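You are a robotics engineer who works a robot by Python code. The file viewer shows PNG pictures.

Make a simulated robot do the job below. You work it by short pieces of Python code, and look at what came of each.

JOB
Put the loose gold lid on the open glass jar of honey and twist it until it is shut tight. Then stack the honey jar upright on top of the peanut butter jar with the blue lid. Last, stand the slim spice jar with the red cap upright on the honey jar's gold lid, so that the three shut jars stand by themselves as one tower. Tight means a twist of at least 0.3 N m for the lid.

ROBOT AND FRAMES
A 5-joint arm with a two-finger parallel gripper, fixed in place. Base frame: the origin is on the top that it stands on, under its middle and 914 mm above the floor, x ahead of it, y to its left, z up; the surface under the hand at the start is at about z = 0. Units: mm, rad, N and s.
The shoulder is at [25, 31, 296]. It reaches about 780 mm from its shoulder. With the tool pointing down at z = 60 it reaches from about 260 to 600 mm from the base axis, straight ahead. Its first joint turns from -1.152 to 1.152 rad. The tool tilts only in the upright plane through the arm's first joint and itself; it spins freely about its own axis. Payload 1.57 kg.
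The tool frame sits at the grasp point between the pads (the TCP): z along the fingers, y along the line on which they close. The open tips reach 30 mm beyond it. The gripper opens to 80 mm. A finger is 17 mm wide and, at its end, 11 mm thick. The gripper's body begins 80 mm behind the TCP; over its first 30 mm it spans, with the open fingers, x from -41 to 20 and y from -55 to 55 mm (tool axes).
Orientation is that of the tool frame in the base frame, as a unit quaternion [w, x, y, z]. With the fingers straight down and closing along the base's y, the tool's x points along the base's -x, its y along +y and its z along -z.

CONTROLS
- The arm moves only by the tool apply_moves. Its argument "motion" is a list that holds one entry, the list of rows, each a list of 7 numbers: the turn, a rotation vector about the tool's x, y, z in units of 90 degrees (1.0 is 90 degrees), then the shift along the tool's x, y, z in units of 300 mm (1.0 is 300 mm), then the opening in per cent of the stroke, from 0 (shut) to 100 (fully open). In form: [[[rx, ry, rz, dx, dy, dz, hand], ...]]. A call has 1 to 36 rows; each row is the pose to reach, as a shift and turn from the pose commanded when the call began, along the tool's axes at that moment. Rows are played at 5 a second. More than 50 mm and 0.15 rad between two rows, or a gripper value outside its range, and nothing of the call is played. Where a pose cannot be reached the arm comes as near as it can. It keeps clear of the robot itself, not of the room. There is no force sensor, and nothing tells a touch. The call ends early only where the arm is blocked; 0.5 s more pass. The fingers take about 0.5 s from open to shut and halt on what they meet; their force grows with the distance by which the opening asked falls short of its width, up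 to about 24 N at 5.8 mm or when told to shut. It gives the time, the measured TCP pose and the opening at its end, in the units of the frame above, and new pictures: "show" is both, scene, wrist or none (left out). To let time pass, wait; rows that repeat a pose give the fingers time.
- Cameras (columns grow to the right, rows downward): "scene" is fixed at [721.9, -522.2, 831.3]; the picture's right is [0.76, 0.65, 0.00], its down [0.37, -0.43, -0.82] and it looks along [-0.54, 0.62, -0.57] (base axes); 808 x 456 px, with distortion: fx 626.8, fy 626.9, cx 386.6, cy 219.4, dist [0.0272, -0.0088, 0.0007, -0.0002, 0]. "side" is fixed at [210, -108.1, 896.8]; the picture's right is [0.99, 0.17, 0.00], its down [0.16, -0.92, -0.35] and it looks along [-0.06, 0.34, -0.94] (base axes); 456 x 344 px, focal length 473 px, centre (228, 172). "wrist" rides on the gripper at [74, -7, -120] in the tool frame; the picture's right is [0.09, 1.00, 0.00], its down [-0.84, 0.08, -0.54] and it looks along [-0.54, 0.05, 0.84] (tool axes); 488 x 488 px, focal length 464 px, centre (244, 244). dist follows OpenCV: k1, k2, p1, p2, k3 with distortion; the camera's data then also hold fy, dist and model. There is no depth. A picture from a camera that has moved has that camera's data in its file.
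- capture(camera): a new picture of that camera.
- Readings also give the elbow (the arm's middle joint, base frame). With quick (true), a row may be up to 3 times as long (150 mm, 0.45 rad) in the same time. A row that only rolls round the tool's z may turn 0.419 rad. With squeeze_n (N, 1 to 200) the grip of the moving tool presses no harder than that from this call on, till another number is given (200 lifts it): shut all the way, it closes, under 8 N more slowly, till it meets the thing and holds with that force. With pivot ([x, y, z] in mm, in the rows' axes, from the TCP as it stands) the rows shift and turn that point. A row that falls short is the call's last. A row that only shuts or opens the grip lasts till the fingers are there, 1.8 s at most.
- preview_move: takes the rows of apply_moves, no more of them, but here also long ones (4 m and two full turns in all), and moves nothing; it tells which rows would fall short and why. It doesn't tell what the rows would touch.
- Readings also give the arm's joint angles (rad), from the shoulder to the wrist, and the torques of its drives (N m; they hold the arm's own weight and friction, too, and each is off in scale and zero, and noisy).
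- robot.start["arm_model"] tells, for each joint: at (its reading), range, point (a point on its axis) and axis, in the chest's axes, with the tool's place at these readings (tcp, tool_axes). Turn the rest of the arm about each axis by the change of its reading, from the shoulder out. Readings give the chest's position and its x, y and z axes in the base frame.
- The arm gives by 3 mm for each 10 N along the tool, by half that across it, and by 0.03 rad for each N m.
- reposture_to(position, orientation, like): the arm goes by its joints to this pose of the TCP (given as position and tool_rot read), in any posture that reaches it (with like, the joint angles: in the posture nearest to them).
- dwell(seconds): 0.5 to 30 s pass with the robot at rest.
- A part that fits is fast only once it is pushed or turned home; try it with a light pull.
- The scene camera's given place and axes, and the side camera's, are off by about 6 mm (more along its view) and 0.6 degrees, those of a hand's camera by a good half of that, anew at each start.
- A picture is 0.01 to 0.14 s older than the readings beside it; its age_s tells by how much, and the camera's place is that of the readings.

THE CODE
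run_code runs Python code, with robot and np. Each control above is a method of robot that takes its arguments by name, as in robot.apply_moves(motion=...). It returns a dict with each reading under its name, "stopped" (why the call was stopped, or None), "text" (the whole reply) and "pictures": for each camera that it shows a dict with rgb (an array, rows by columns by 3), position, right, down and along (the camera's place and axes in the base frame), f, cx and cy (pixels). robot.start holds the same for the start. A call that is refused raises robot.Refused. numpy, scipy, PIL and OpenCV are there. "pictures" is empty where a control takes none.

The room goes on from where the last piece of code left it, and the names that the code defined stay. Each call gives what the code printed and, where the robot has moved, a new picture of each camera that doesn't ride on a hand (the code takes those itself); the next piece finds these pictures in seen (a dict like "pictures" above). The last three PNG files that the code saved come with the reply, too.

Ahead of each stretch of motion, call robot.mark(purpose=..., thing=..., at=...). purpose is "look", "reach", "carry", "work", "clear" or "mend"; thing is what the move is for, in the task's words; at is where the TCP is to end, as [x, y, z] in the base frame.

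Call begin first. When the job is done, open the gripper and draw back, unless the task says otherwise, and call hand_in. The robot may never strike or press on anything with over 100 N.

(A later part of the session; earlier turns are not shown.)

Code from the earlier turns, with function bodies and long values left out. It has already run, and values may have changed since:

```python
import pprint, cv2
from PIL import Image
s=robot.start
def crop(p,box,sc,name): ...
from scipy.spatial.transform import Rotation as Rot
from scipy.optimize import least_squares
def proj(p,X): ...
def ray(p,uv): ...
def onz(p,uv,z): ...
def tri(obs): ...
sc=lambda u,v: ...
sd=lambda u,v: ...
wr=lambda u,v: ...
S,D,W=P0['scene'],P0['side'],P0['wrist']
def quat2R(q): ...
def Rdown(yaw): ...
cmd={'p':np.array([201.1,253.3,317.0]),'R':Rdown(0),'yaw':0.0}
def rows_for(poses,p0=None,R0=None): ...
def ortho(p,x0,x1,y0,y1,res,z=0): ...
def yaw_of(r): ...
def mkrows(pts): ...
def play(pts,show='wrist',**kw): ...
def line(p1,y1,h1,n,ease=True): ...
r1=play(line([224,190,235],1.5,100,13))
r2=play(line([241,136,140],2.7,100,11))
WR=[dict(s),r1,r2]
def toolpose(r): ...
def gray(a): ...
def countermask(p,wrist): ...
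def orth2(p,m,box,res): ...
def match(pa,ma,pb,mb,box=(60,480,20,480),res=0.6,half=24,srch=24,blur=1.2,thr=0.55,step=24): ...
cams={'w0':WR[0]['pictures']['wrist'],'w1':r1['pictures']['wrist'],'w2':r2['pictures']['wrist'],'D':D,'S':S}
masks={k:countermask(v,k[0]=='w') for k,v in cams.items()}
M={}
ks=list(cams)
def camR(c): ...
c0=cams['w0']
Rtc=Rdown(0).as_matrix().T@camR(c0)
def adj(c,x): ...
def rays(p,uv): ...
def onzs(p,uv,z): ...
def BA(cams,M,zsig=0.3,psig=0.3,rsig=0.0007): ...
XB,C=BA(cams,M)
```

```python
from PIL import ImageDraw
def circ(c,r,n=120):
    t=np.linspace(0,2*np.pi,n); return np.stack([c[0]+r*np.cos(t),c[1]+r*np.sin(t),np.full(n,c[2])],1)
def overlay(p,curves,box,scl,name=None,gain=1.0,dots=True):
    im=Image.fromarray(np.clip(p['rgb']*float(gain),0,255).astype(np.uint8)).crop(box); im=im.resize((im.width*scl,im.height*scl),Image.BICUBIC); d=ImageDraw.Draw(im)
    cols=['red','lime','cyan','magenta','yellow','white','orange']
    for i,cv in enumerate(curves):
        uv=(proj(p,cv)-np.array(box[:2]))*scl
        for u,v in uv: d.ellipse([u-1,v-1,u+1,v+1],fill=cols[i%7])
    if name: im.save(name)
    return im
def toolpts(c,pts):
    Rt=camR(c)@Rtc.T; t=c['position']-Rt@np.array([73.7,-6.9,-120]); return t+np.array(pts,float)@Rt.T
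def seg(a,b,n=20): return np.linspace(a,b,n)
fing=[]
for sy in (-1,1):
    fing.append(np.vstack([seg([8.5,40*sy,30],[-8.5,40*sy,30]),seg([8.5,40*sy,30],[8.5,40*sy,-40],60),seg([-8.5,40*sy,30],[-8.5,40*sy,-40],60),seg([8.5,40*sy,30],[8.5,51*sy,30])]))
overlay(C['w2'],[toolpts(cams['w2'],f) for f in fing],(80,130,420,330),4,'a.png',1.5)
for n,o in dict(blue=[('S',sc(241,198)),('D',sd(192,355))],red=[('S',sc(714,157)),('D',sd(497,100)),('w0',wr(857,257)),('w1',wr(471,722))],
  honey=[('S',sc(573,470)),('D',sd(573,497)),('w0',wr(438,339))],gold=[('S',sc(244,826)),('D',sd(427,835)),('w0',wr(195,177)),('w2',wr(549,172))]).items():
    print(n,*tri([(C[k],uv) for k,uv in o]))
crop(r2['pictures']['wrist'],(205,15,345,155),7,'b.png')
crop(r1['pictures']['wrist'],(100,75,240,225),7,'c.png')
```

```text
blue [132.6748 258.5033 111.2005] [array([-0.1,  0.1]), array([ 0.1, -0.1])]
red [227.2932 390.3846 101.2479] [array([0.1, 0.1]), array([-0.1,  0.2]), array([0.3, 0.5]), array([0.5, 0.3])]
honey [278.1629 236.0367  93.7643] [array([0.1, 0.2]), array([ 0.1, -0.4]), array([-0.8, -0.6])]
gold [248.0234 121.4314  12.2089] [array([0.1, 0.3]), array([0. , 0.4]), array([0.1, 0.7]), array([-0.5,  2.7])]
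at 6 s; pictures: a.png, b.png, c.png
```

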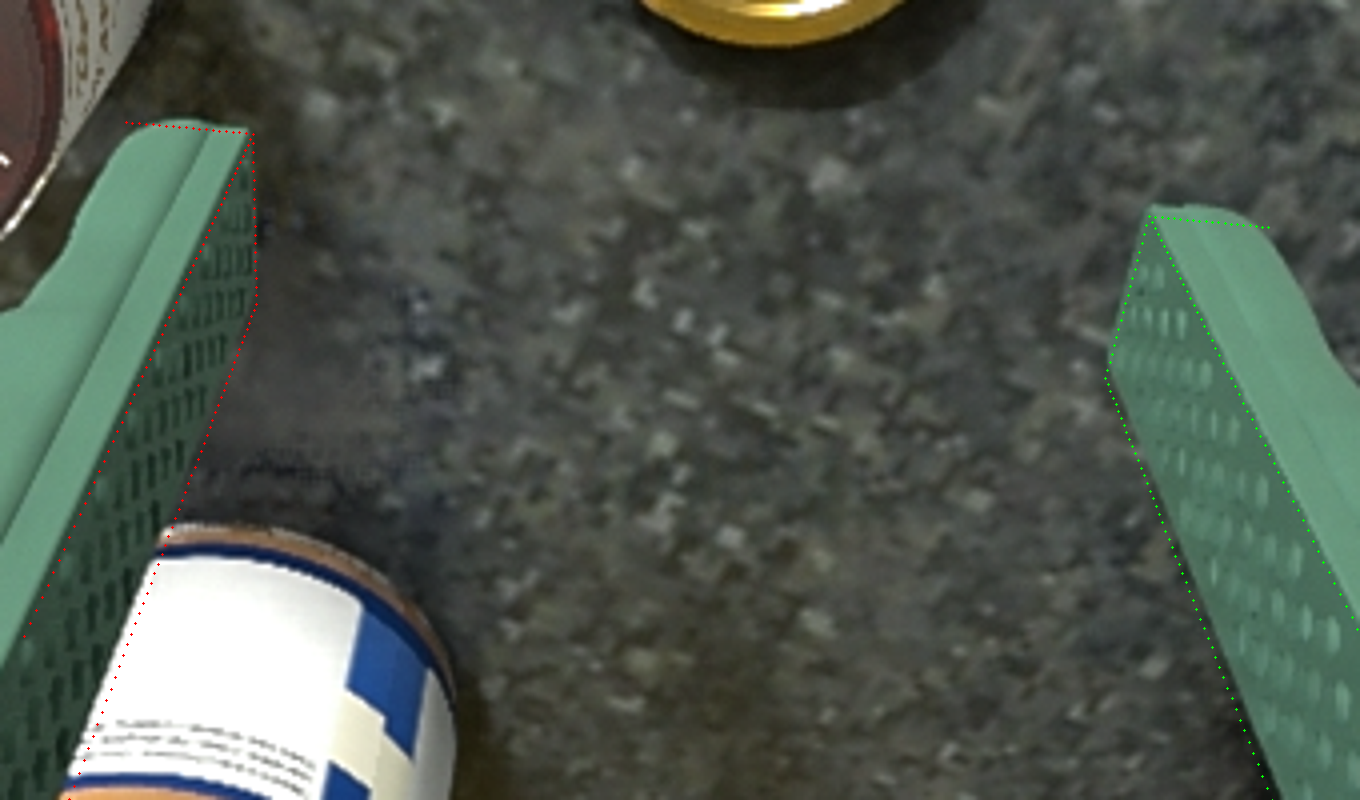

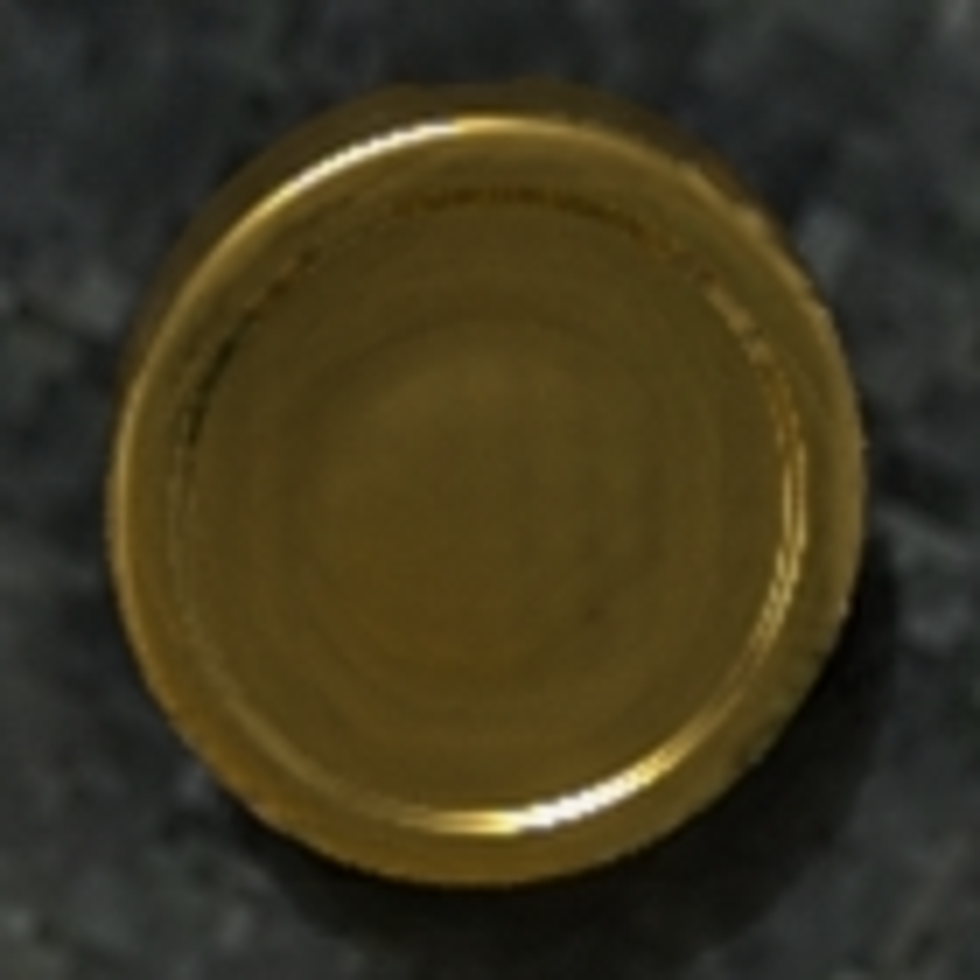

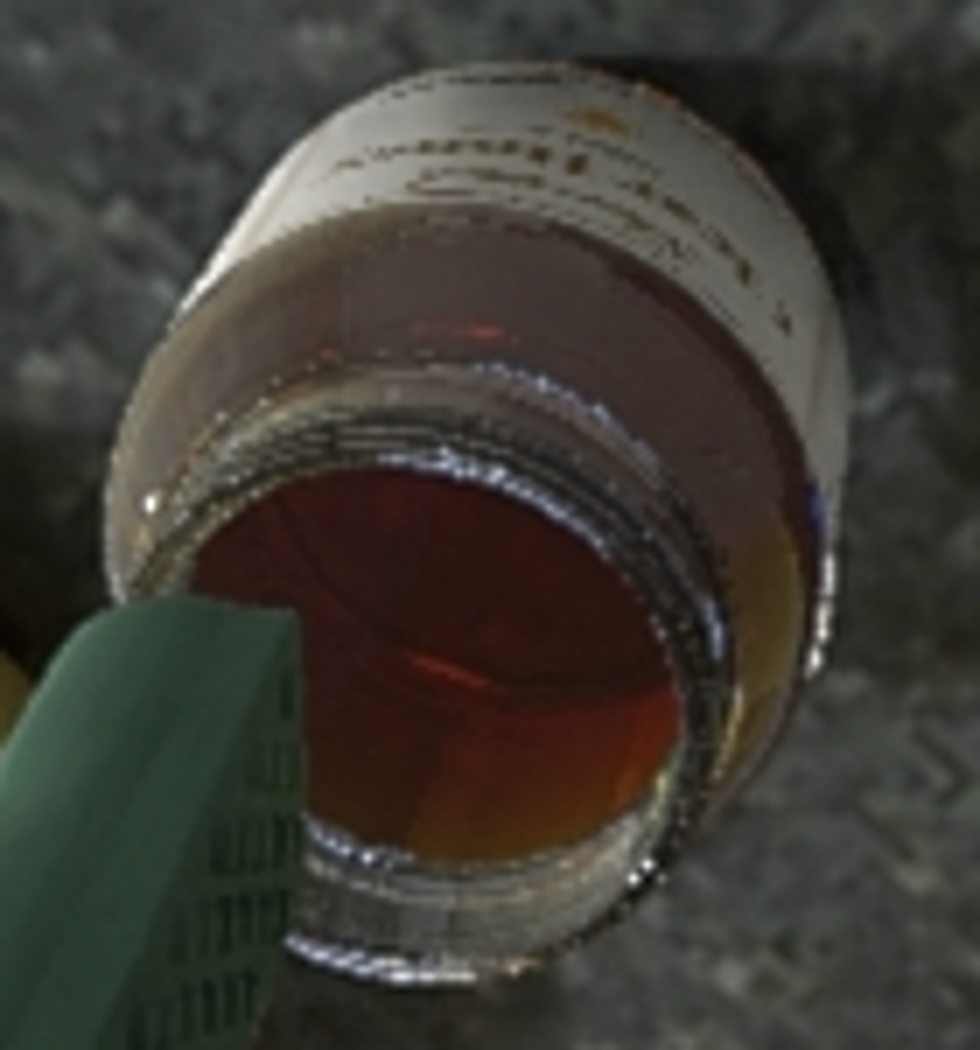

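```python
def cp(box,scl,pts): return np.array(box[:2])+np.array(pts,float)/scl
def fitcirc(obs,x0,fixz=None):
    def res(x):
        z=x[2] if fixz is None else fixz
        return np.concatenate([np.linalg.norm(onzs(c,uv,z)[:,:2]-x[:2],axis=1)-x[3] for c,uv in obs]+[[1e-3*(x[2]-x0[2])]])
    so=least_squares(res,x0); print(np.round(so.x,2),'rms',np.round(np.std(so.fun),2)); return so.x
lid=fitcirc([(C['w2'],cp((205,15),7,[(107,520),(130,635),(200,755),(330,857),(480,887),(620,857),(740,773),(830,640),(866,470),(480,110),(300,176),(160,330),(690,172)])),
             (C['w0'],cp((50,40),8,[(120,350),(160,490),(280,600),(420,645),(560,600),(635,440),(330,135),(170,215)])),
             (C['S'],sc(np.array([146,244,343]),np.array([826,757,826])).T)],[248,121,12,27])
hm=fitcirc([(C['w0'],cp((170,80),8,[(133,690),(175,830),(280,920),(390,952),(520,925),(620,850),(665,740)])),
            (C['w1'],cp((100,75),7,[(290,952),(420,988),(540,972),(660,885),(715,770)])),
            (C['D'],sd(np.array([573,647,500]),np.array([428,497,490])).T)],[278,236,93,25])
H=np.array([278.2,236.2])
cur=[circ([*hm[:3]],hm[3]),circ([*hm[:2],0],33),circ([*hm[:2],62],34),circ([*hm[:2],80],25.5),circ(lid[:3],lid[3]),circ([*lid[:2],0],lid[3])]
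ims=[overlay(C['w0'],cur,(165,80,275,210),6,gain=1.4),overlay(C['w1'],cur,(105,80,235,220),6,gain=1.4)]
def hcat(ims,name):
    im=Image.new('RGB',(sum(i.width for i in ims),max(i.height for i in ims))); x=0
    for i in ims: im.paste(i,(x,0)); x+=i.width
    im.save(name)
hcat(ims,'a.png')
hcat([overlay(C['w2'],cur,(0,20,135,240),5,gain=1.4),overlay(C['w2'],cur,(205,15,345,155),5,gain=1.4)],'b.png')
hcat([overlay(C['S'],cur,(395,260,505,360),8,gain=1.4),overlay(C['D'],cur,(240,135,320,250),7,gain=1.4)],'c.png')
```

```text
[247.91 121.43  13.43  28.3 ] rms 0.42
[278.21 237.39  93.79  26.71] rms 0.42
at 6 s; pictures: a.png, b.png, c.png
```

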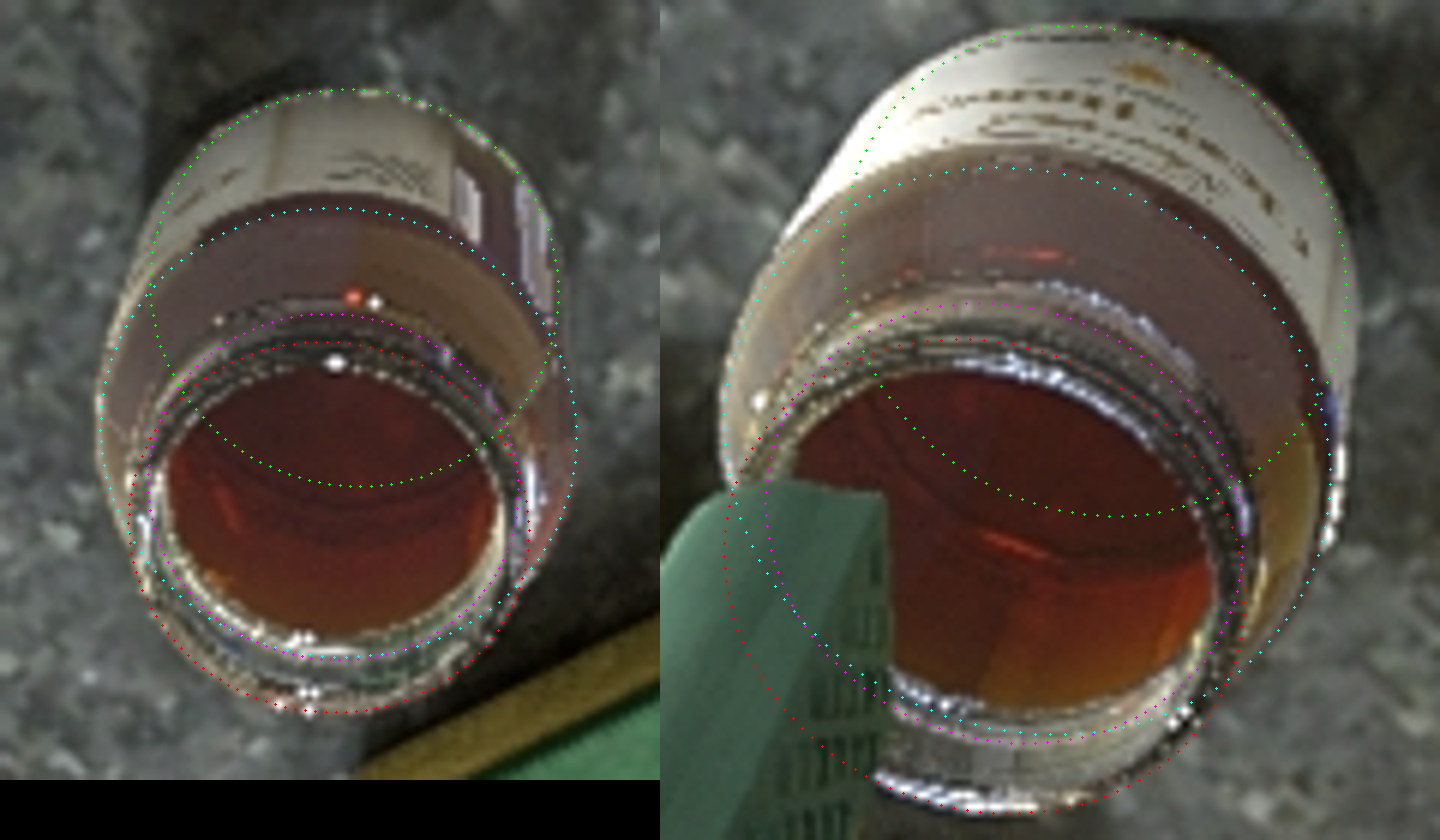

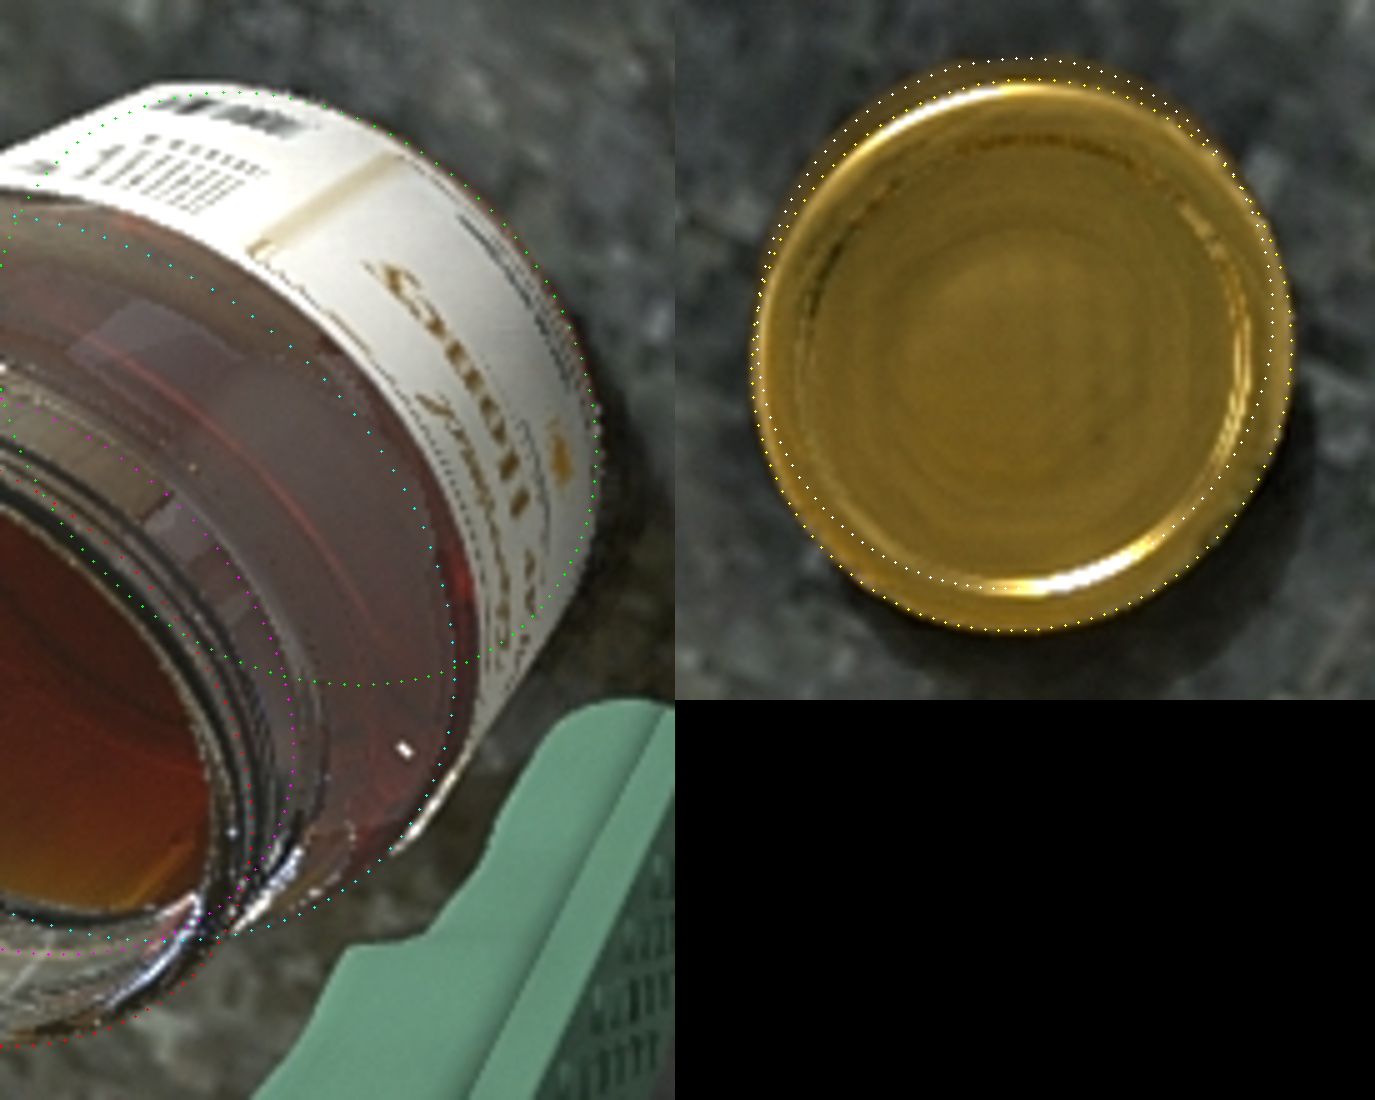

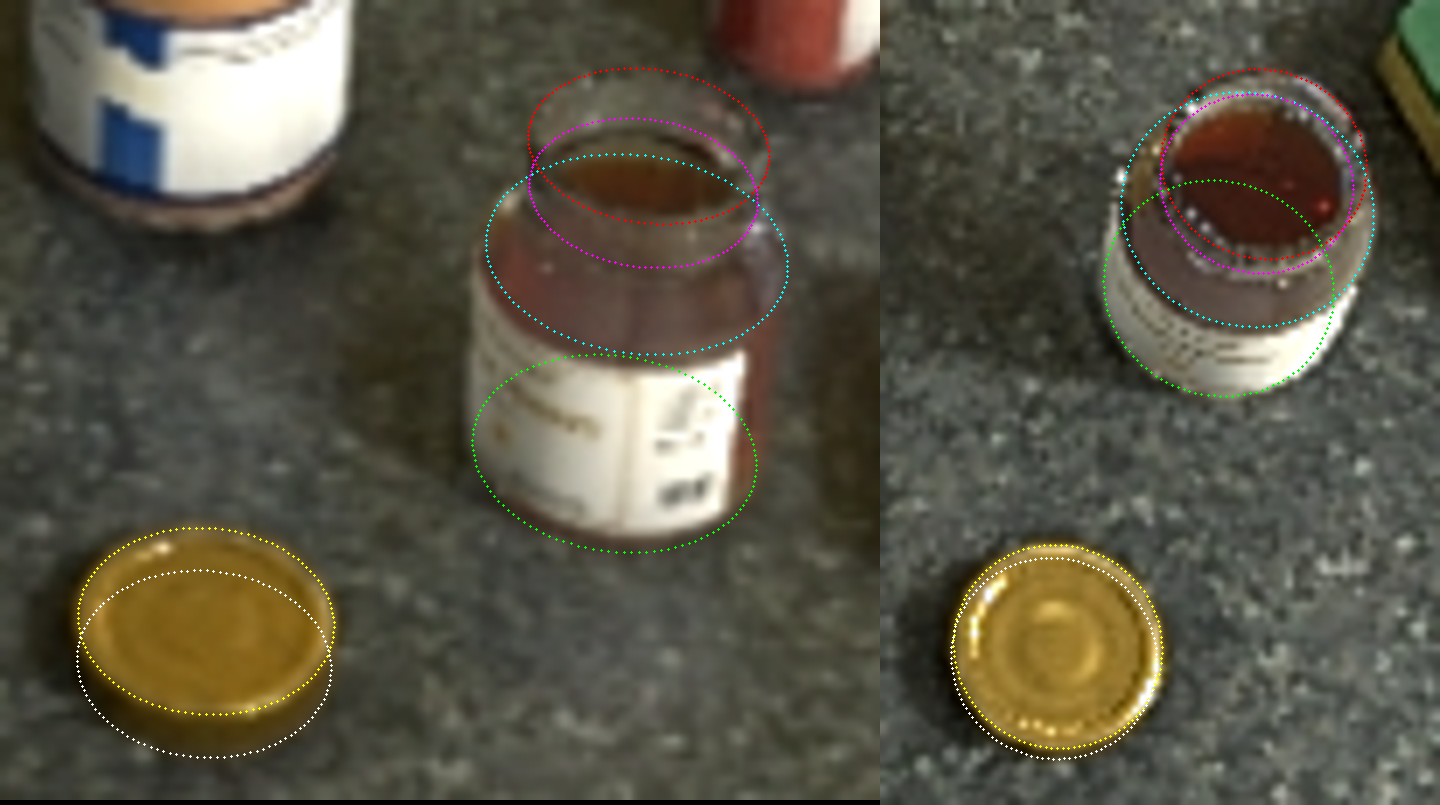

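```python
def smooth(t): t=np.clip(t,0,1); return 3*t*t-2*t**3
p0=cmd['p'].copy(); y0=cmd['yaw']; p1=np.array([248.2,121.4,32.3]); y1=3.30
pts=[]
n=10
for i in range(1,n+1):
    t=i/n; a=smooth(t/0.72); b=smooth(t)*0.6+0.4*(1-(1-t)**2)
    pts.append((np.array([*(p0[:2]+(p1[:2]-p0[:2])*a),p0[2]+(p1[2]-p0[2])*b]),y0+(y1-y0)*a,100-12*a))
print(robot.preview_move(motion=[mkrows(pts)])['text'])
robot.mark(purpose='reach',thing='gold lid',at=[248,121,32])
r3=play(pts)
def wcam(r): return adj(r['pictures']['wrist'],XB[:6])
def tcp_cam(r):
    c=r['pictures']['wrist']; return toolpts(c,[[0,0,0]])[0]
print(tcp_cam(r3))
overlay(wcam(r3),[circ(lid[:3],lid[3]),circ([*lid[:2],0],lid[3])],(100,60,420,320),4,'a.png',1.4)
```

```text
every row is in reach
t 8.1 stopped None cmd [248.2 121.4  32.3] 3.3 | pos [249.3, 120.6, 31.6] yaw -2.987 w 71.1 
  q [-0.456, 0.384, 0.0, 2.436, 0.0, 0.323, -2.841] 
  tau [0.49, -4.93, 0.15, -1.11, 0.02, -0.06, -0.01] rot [-0.001, 0.997, 0.077, -0.002]
[247.1475 121.4523  32.141 ]
at 8 s; pictures: scene, side, a.png
```

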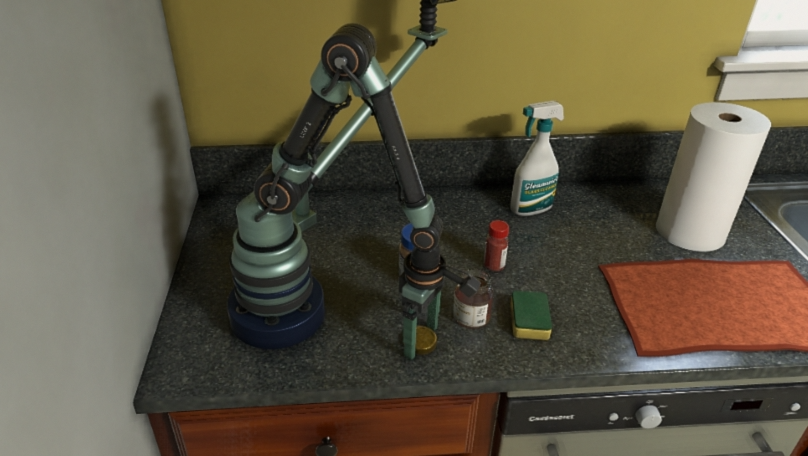

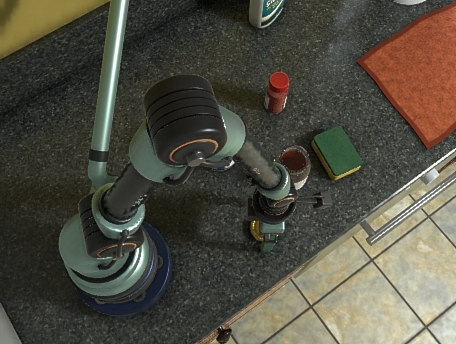

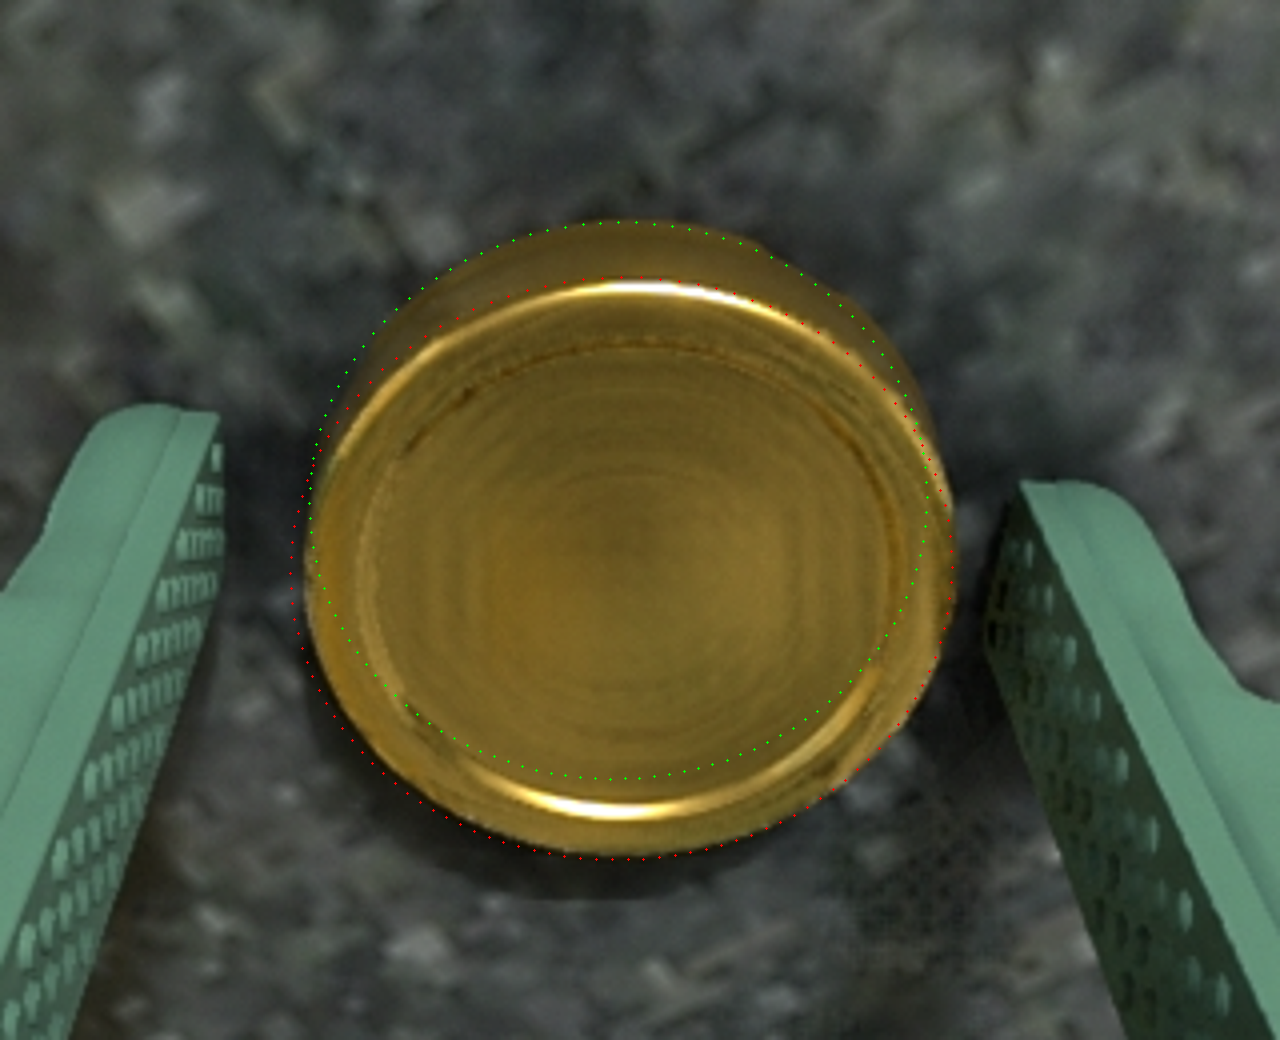

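```python
# calibrated wrist camera in the tool frame
ct=dict(position=np.array([73.7,-6.9,-120.]),right=Rtc[:,0],down=Rtc[:,1],along=Rtc[:,2],f=463.8,cx=244.,cy=244.)
CT=adj(ct,XB[:6])
def tcam(r): c=dict(CT); c['rgb']=r['pictures']['wrist']['rgb']; return c
robot.mark(purpose='reach',thing='gold lid',at=[248,121,32])
r4=play([(cmd['p'],cmd['yaw'],0)])
overlay(tcam(r4),[circ([0,0,18.7],28.0),circ([0,0,32],28.0)],(100,60,420,320),4,'a.png',1.4)
```

```text
t 9.0 stopped None cmd [248.2 121.4  32.3] 3.3 | pos [249.4, 120.6, 31.5] yaw -2.987 w 58.5 
  q [-0.456, 0.386, 0.0, 2.436, 0.0, 0.323, -2.841] 
  tau [0.17, -5.56, 0.04, -0.91, 0.03, 0.02, 0.02] rot [-0.001, 0.997, 0.077, -0.002]
at 9 s; pictures: scene, side, a.png
```

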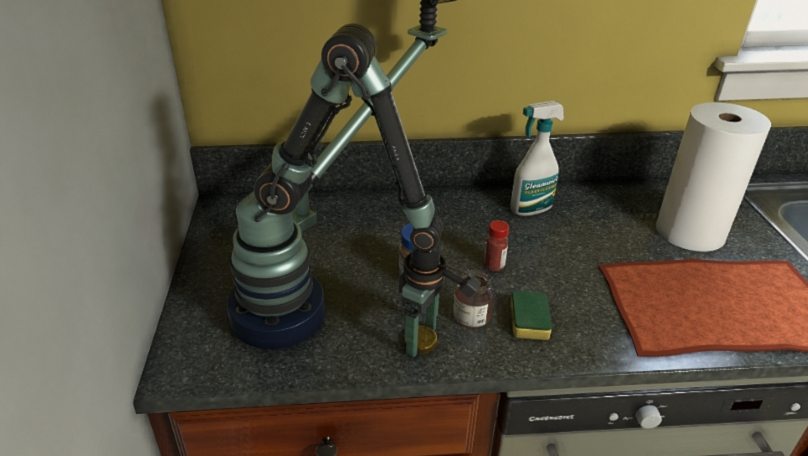

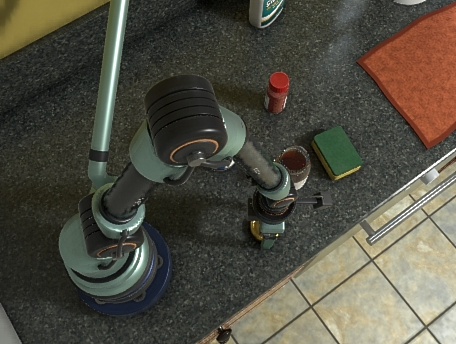

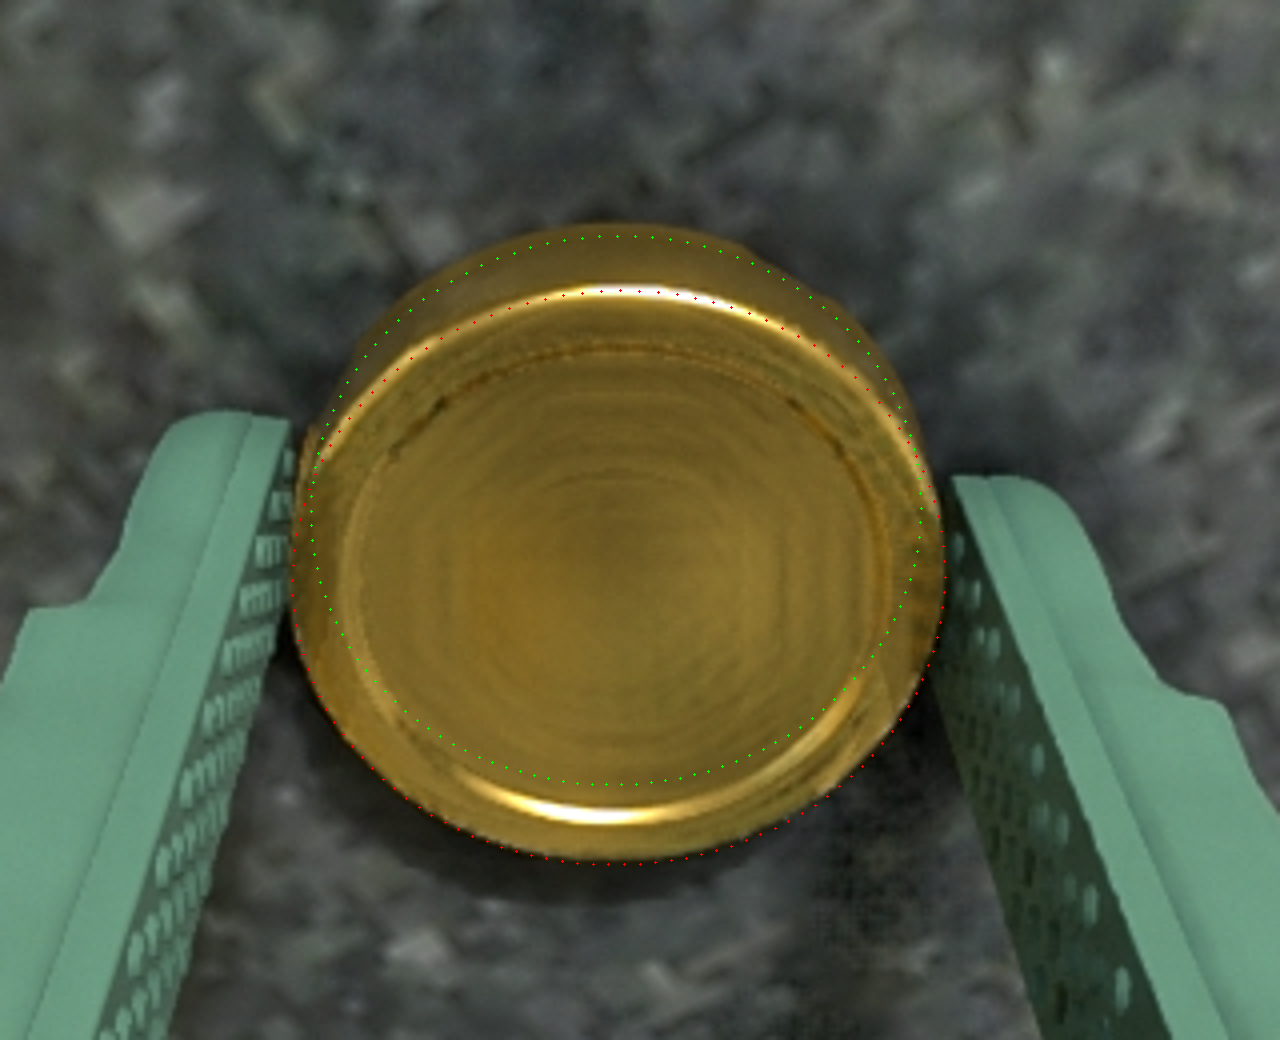

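```python
def arc(p1,y1,ztop,n,h=None,up=0.55,a0=0.2,a1=1.0,dn=0.7):
    p0=cmd['p'].copy(); y0=cmd['yaw']; h0=cmd['h']; p1=np.array(p1,float); out=[]
    for i in range(1,n+1):
        t=i/n; a=smooth((t-a0)/(a1-a0))
        z=p0[2]+(ztop-p0[2])*smooth(t/up)+(p1[2]-ztop)*smooth((t-dn)/(1-dn))
        out.append((np.array([*(p0[:2]+(p1[:2]-p0[:2])*a),z]),y0+(y1-y0)*a,h0 if h is None else h0+(h-h0)*a))
    return out
pts=arc([278.5,237.2,140],3.60,152,14,up=0.6,a0=0.25,a1=0.95,dn=0.7)
for p,y,h in pts: print(np.round(p,1),round(y,2),round(np.hypot(*(p[:2]-hm[:2])),1))
print(robot.preview_move(motion=[mkrows(pts)])['text'])
robot.mark(purpose='carry',thing='gold lid',at=[278,237,118])
r5=play(pts)
print(tcp_cam(r5))
cur=[circ([*hm[:3]],hm[3]),circ([*hm[:2],0],33),circ([*hm[:2],58],35),circ([*hm[:2],80],26.5)]
overlay(wcam(r5),cur,(100,20,420,320),4,'a.png',1.4)
```

```text
[248.2 121.4  37. ] 3.3 119.8
[248.2 121.4  49.4] 3.3 119.8
[248.2 121.4  67.2] 3.3 119.8
[248.4 122.3  87.9] 3.3 118.9
[250.1 128.7 109. ] 3.32 112.3
[253.1 140.2 128.3] 3.35 100.4
[257.  155.2 143.1] 3.39 84.9
[261.5 172.2 151.2] 3.43 67.3
[266.1 189.9 152. ] 3.48 49.0
[270.5 206.7 151.9] 3.52 31.7
[274.3 221.1 149.6] 3.56 16.8
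[277.  231.6 145.6] 3.59 5.9
[278.4 236.9 141.7] 3.6 0.6
[278.5 237.2 140. ] 3.6 0.4
every row is in reach
t 12.3 stopped None cmd [278.5 237.2 140. ] 3.6 | pos [278.6, 237.8, 139.2] yaw -2.684 w 58.5 
  q [-0.707, 0.246, 0.0, 2.063, 0.0, 0.829, -2.892] 
  tau [0.38, -6.31, 0.1, -2.01, 0.04, -0.07, 0.02] rot [0.0, 0.974, 0.227, 0.001]
[277.7354 238.58   139.6398]
at 12 s; pictures: scene, side, a.png
```

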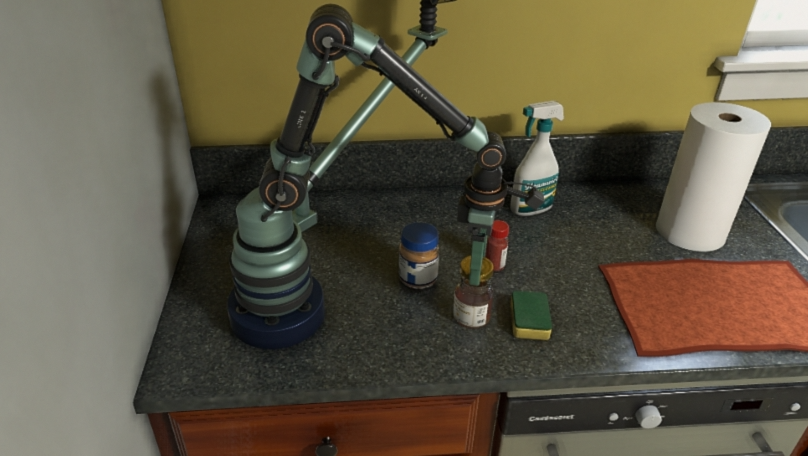

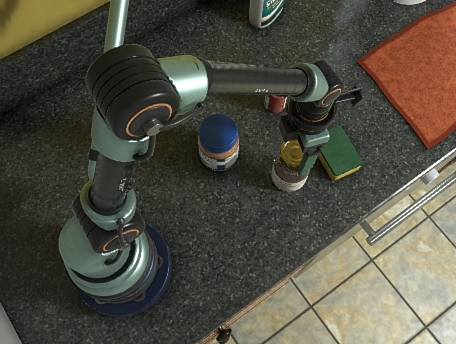

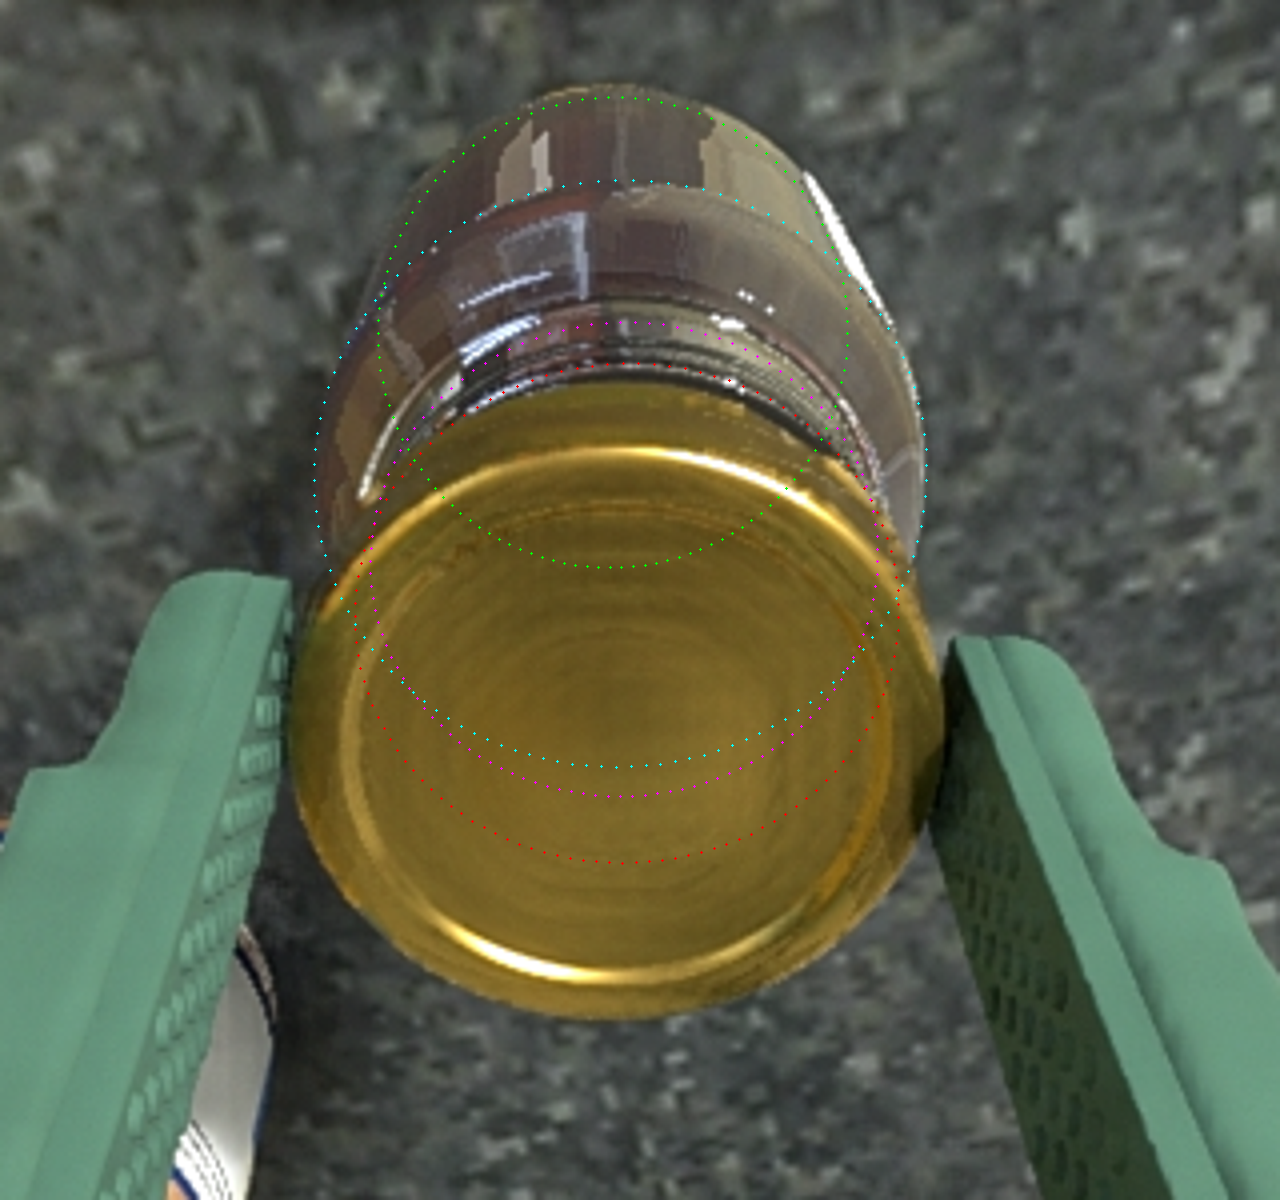

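```python
def wmask(c,extra=None):
    m=countermask(c,True)
    if extra is not None:
        for poly in extra: cv2.fillPoly(m,[np.array(poly,np.int32)],0)
    return m
held=[[[0,305],[130,150],[160,90],[210,30],[300,30],[345,110],[380,170],[488,290],[488,488],[390,420],[330,260],[175,260],[130,400],[0,488]]]
cams['w3']=r3['pictures']['wrist']; masks['w3']=wmask(cams['w3'],[[[0,305],[130,150],[170,100],[340,100],[380,170],[488,290],[488,488],[390,420],[330,290],[175,290],[130,400],[0,488]]])
cams['w5']=r5['pictures']['wrist']; masks['w5']=wmask(cams['w5'],held)
for a in ('w3','w5'):
    for b in ('w0','w1','w2','D'):
        ca=adj(cams[a],XB[:6])
        m=match(ca,masks[a],C[b],masks[b],srch=8,blur=1.2 if b[0]=='w' else 2.0,half=20 if b[0]=='w' else 28,thr=0.7,step=20)
        M[a,b]=m
        if m: print(a,b,len(m),np.round(np.median([x[2] for x in m]),2),np.round(np.median([x[3] for x in m],0),2),np.round(np.std([x[3] for x in m],0),2))
XB2,C2=BA(cams,M,psig=0.5,rsig=0.001)
CT2=adj(ct,XB2[:6])
def tool_from_cam(c,CT):
    Rt=camR(c)@camR(CT).T; return c['position']-Rt@CT['position'],Rt
for k,r in zip(['w0','w1','w2','w3','w5'],[s,r1,r2,r3,r5]):
    t,Rt=tool_from_cam(C2[k],CT2); print(k,np.round(t,2),np.round(Rt[:,2],4),'read',r['position'],'camgiven',np.round(tcp_cam(r),1))
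```

```text
w3 w0 10 0.9 [-0.04  0.82  0.  ] [0.21 0.49 0.  ]
w3 w1 5 0.96 [-0.14  1.47  0.  ] [0.1  0.34 0.  ]
w3 w2 15 0.97 [-1.27  0.88  0.  ] [0.52 0.32 0.  ]
w3 D 19 0.95 [-1.28  0.56  0.  ] [0.45 0.27 0.  ]
w5 w0 39 0.98 [-0.71 -0.43  0.  ] [0.27 0.34 0.  ]
w5 w1 66 0.97 [-0.82 -1.01  0.  ] [0.27 0.32 0.  ]
w5 w2 65 0.97 [-0.87 -1.1   0.  ] [0.06 0.1  0.  ]
w5 D 120 0.98 [-0.77 -1.15  0.  ] [0.23 0.28 0.  ]
wrist [-3.6013 -1.743  -5.2234 -0.0065  0.0012 -0.003 ] +- [0.4657 0.3821 0.7503 0.0006 0.0019 0.0029]
side [ 0.5668 -0.1222  0.9173  0.0049  0.0032 -0.0072] +- [1.2778 0.7283 2.0379 0.0007 0.0014 0.0032]
scene [-1.0202  1.8795  4.5168 -0.0102  0.0013 -0.0039] +- [3.0749 1.374  2.5911 0.001  0.0029 0.002 ]
z -0.011200512780605739 0.2987718254297856
[[ 0.5841 -0.1949  0.3564 -0.001  -0.0009  0.001 ]
 [-0.5204 -0.4051 -0.5378  0.0002  0.0003 -0.001 ]
 [ 0.1617 -0.1168  0.8354 -0.0005  0.0002 -0.0002]
 [-0.5966 -0.0553 -0.5729 -0.0003 -0.0003  0.0002]
 [ 0.2296  0.9615 -0.1146  0.0017  0.0007 -0.0001]]
w0 w1 [0.03 0.03]; w0 w2 [0.02 0.02]; w0 D [0.04 0.05]; w0 S [0.14 0.11]; w1 w2 [0.02 0.03]; w1 D [0.05 0.05]; w1 S [0.11 0.12]; w2 D [0.04 0.06]; w2 S [0.1  0.12]; w3 w0 [0.04 0.04]; w3 w1 [0.03 0.02]; w3 w2 [0.02 0.02]; w3 D [0.03 0.06]; w5 w0 [0.03 0.02]; w5 w1 [0.03 0.03]; w5 w2 [0.02 0.02]; w5 D [0.03 0.03]; 
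w0 [201.21 253.17 316.58] [ 0.0011 -0.0001 -0.9999] read [200.8, 252.3, 317.3] camgiven [201.1 252.7 316.9]
w1 [223.51 190.58 235.2 ] [ 0.      0.0008 -0.9999] read [222.6, 190.7, 234.0] camgiven [223.  191.2 235. ]
w2 [240.   137.02 139.89] [-0.001  -0.0006 -1.    ] read [240.6, 135.7, 139.4] camgiven [240.4 137.1 140.6]
w3 [247.31 122.15  32.61] [-0.0036 -0.0008 -1.    ] read [249.3, 120.6, 31.6] camgiven [247.1 121.5  32.1]
w5 [277.44 238.01 140.13] [ 0.0017  0.0021 -1.    ] read [278.6, 237.8, 139.2] camgiven [277.7 238.6 139.6]
at 12 s; pictures: none, as the robot has not moved
```

```python
XB=XB2; C=C2; CT=CT2
B5=(100,20)
hm=fitcirc([(C['w0'],cp((170,80),8,[(133,690),(175,830),(280,920),(390,952),(520,925),(620,850),(665,740)])),
            (C['w1'],cp((100,75),7,[(290,952),(420,988),(540,972),(660,885),(715,770)])),
            (C['w2'],cp((0,20),5,[(0,1043),(100,1015),(180,955)])),
            (C['w5'],cp(B5,4,[(620,365),(700,373),(520,381),(780,405)]))],[278,236,93,25])
# silhouette tangents of the body -> axis
def tangent_fit(obs,x0):
    def res(x):
        o=[]
        for c,uvs in obs:
            for d in rays(c,uvs):
                n=np.array([d[1],-d[0]]); n/=np.linalg.norm(n); o.append(abs((x[:2]-c['position'][:2])@n)-x[2])
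        return np.array(o)
    so=least_squares(res,x0); print(np.round(so.x,2),np.round(so.fun,2)); return so.x
body=tangent_fit([(C['w5'],cp(B5,4,[(362,318),(883,310),(385,268),(862,268)])),
  (C['w1'],cp((100,75),7,[(182,305),(235,225),(848,420),(835,540)])),
  (C['w0'],cp((170,80),8,[(135,370),(110,450),(722,420)])),
  (C['w2'],cp((0,20),5,[(0,155),(100,108),(545,630),(480,730)]))],[278,237,35])
lpts=[(292,690),(300,795),(345,885),(440,970),(530,1008),(620,1020),(720,1003),(820,955),(890,890),(930,810),(943,720)]
l5=fitcirc([(C['w5'],cp(B5,4,lpts))],[278,237,121,28],fixz=140.1-18.7)
lb=fitcirc([(C['w5'],cp(B5,4,[(410,465),(470,420),(540,392),(620,381),(700,390),(760,412),(835,460)]))],[278,237,108,28],fixz=140.1-32.4)
print('tool',tool_from_cam(C['w5'],CT)[0])
hcat([overlay(C['w5'],[circ(l5[:2].tolist()+[121.4],l5[3]),circ(l5[:2].tolist()+[107.7],29.2),circ(hm[:3],hm[3])],(160,90,350,290),6,gain=1.4)],'a.png')
crop(seen['scene'],(435,235,515,335),10,'b.png')
```

```text
[278.75 237.63  95.51  26.13] rms 0.43
[278.67 236.6   34.7 ] [-0.31  0.26 -1.01  0.23  0.34  0.36  0.47  0.6  -0.4  -0.39  0.86 -0.36 -0.21 -0.25 -0.19]
[277.67 237.9  121.    28.35] rms 0.18
[279.07 238.19 108.    27.47] rms 0.05
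tool [277.4439 238.0131 140.1307]
at 12 s; pictures: a.png, b.png
```

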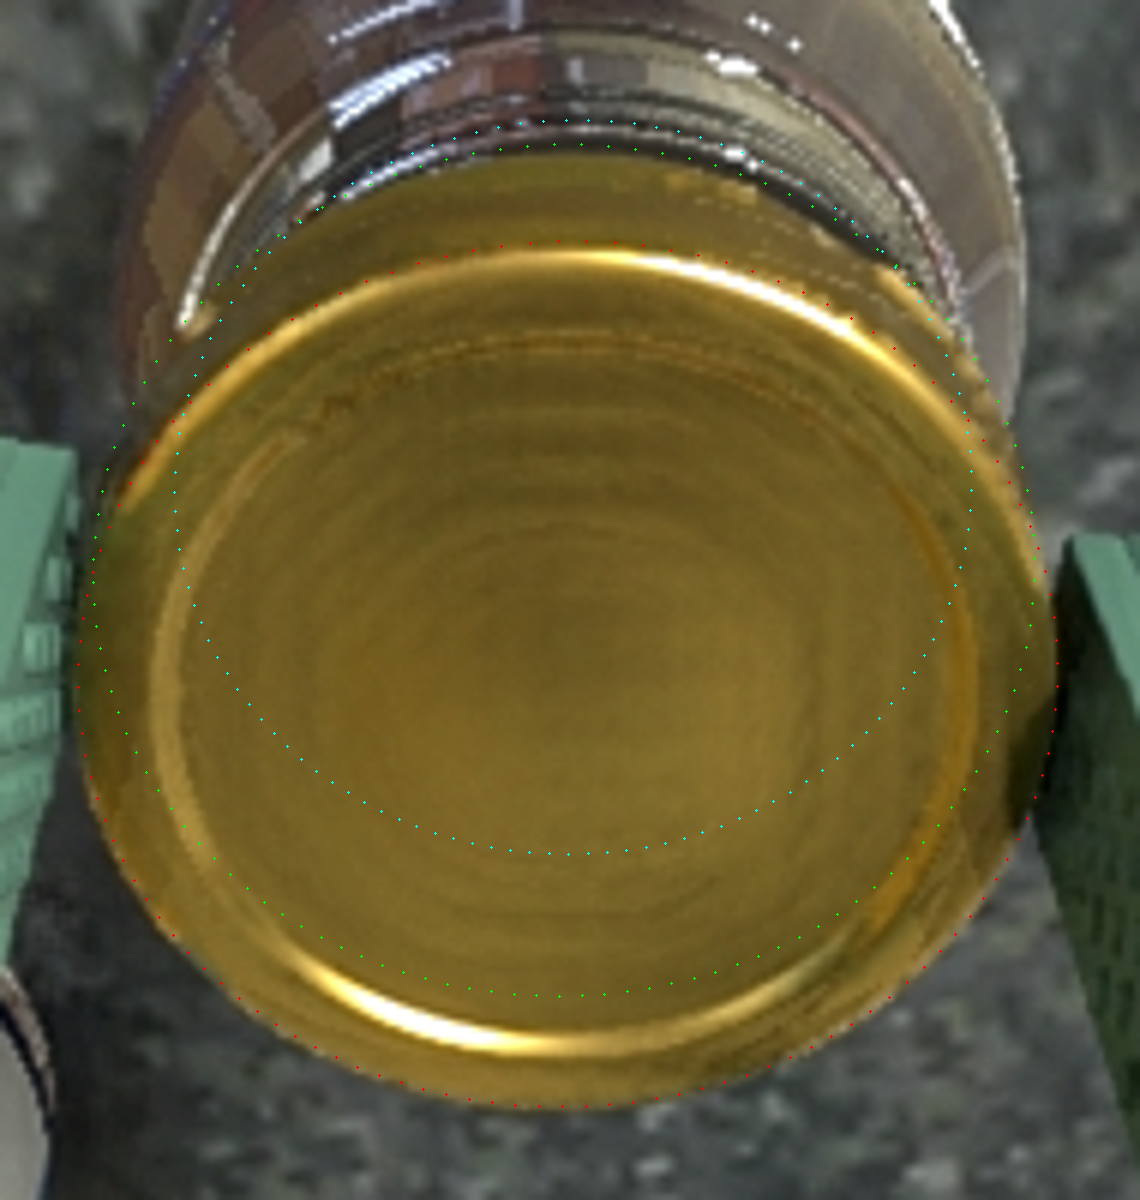

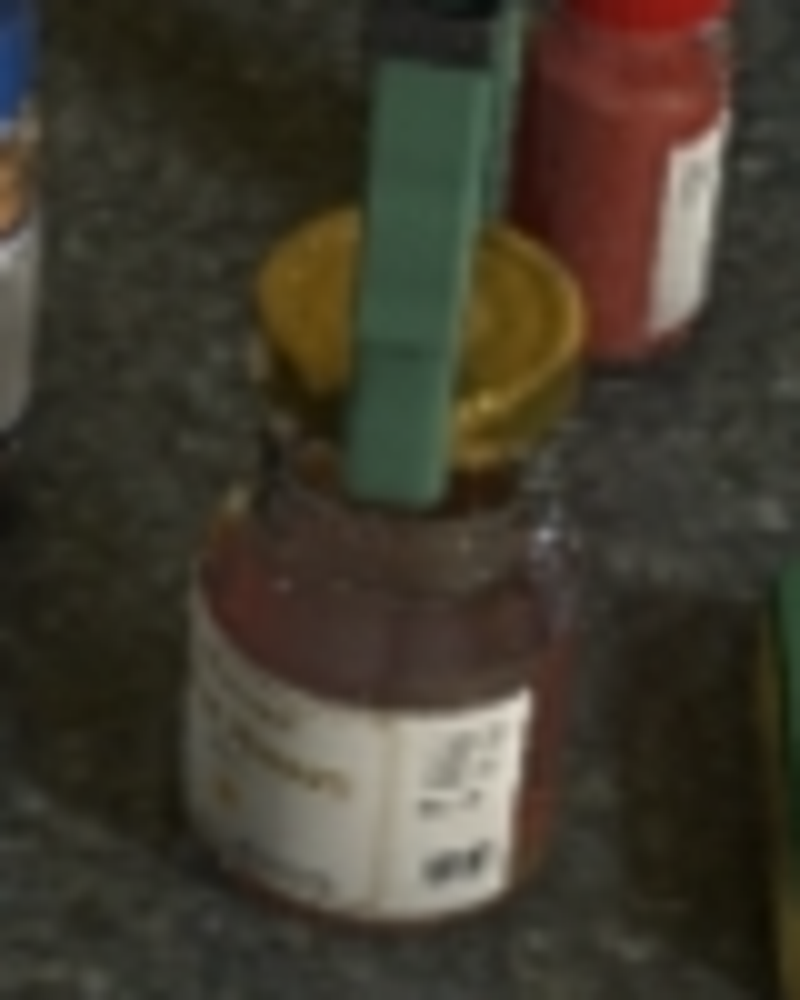

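```python
REF={k:(C[k],masks[k]) for k in ('w0','w1','w2','w5','D')}
def locate(r,extra=held,verbose=True,box=(60,480,20,480),refs=None):
    c=adj(r['pictures']['wrist'],XB[:6]); m=wmask(c,extra)
    UV=[];X=[]
    for k,(cb,mb) in REF.items():
        if refs and k not in refs: continue
        for ua,ub,sc_,d in match(c,m,cb,mb,box=box,srch=10,blur=1.2 if k[0]=='w' else 2.0,half=20 if k[0]=='w' else 28,thr=0.8,step=20):
            UV.append(ua); X.append(onz(cb,ub,0))
    UV=np.array(UV);X=np.array(X)
    def res(x): return np.concatenate([((onzs(adj(c,x),UV,0)-X)[:,:2]/0.1).ravel(),x[:3]/1.0,x[3:]/0.002])
    so=least_squares(res,np.zeros(6),loss='soft_l1',x_scale=[1,1,1,.002,.002,.002]); c2=adj(c,so.x)
    t,Rt=tool_from_cam(c2,CT); yw=np.arctan2(-Rt[1,0],-Rt[0,0])
    dy=(yw-cmd['yaw']+np.pi)%(2*np.pi)-np.pi
    if verbose: print('located n',len(UV),'res',np.round(np.median(np.abs(so.fun))*0.1,3),'tcp',np.round(t,2),'minus cmd',np.round(t-cmd['p'],2),'toolz',np.round(Rt[:,2],4),'yaw-cmd',round(dy,4))
    return c2,t,Rt
robot.mark(purpose='carry',thing='gold lid',at=[279,236,117])
xy=[279.4,236.2]
r6=play([(np.array([*xy,z]),3.60,0) for z in (135,129,124,120.5,118,117)])
c6,t6,_=locate(r6)
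overlay(tcam(r6),[circ([0.2,0,18.7],28.3)],(100,20,420,320),4,'a.png',1.4)
```

```text
t 13.7 stopped None cmd [279.4 236.2 117. ] 3.6 | pos [279.8, 236.6, 119.2] yaw -2.686 w 58.5 
  q [-0.703, 0.298, 0.0, 2.077, 0.0, 0.763, -2.896] 
  tau [-0.01, -2.62, 0.02, -0.5, 0.03, 0.17, 0.0] rot [-0.001, 0.974, 0.226, 0.001]
located n 386 res 0.028 tcp [278.35 236.96 120.04] minus cmd [-1.05  0.76  3.04] toolz [ 0.0028  0.0022 -0.9999] yaw-cmd -0.0031
at 14 s; pictures: scene, side, a.png
```

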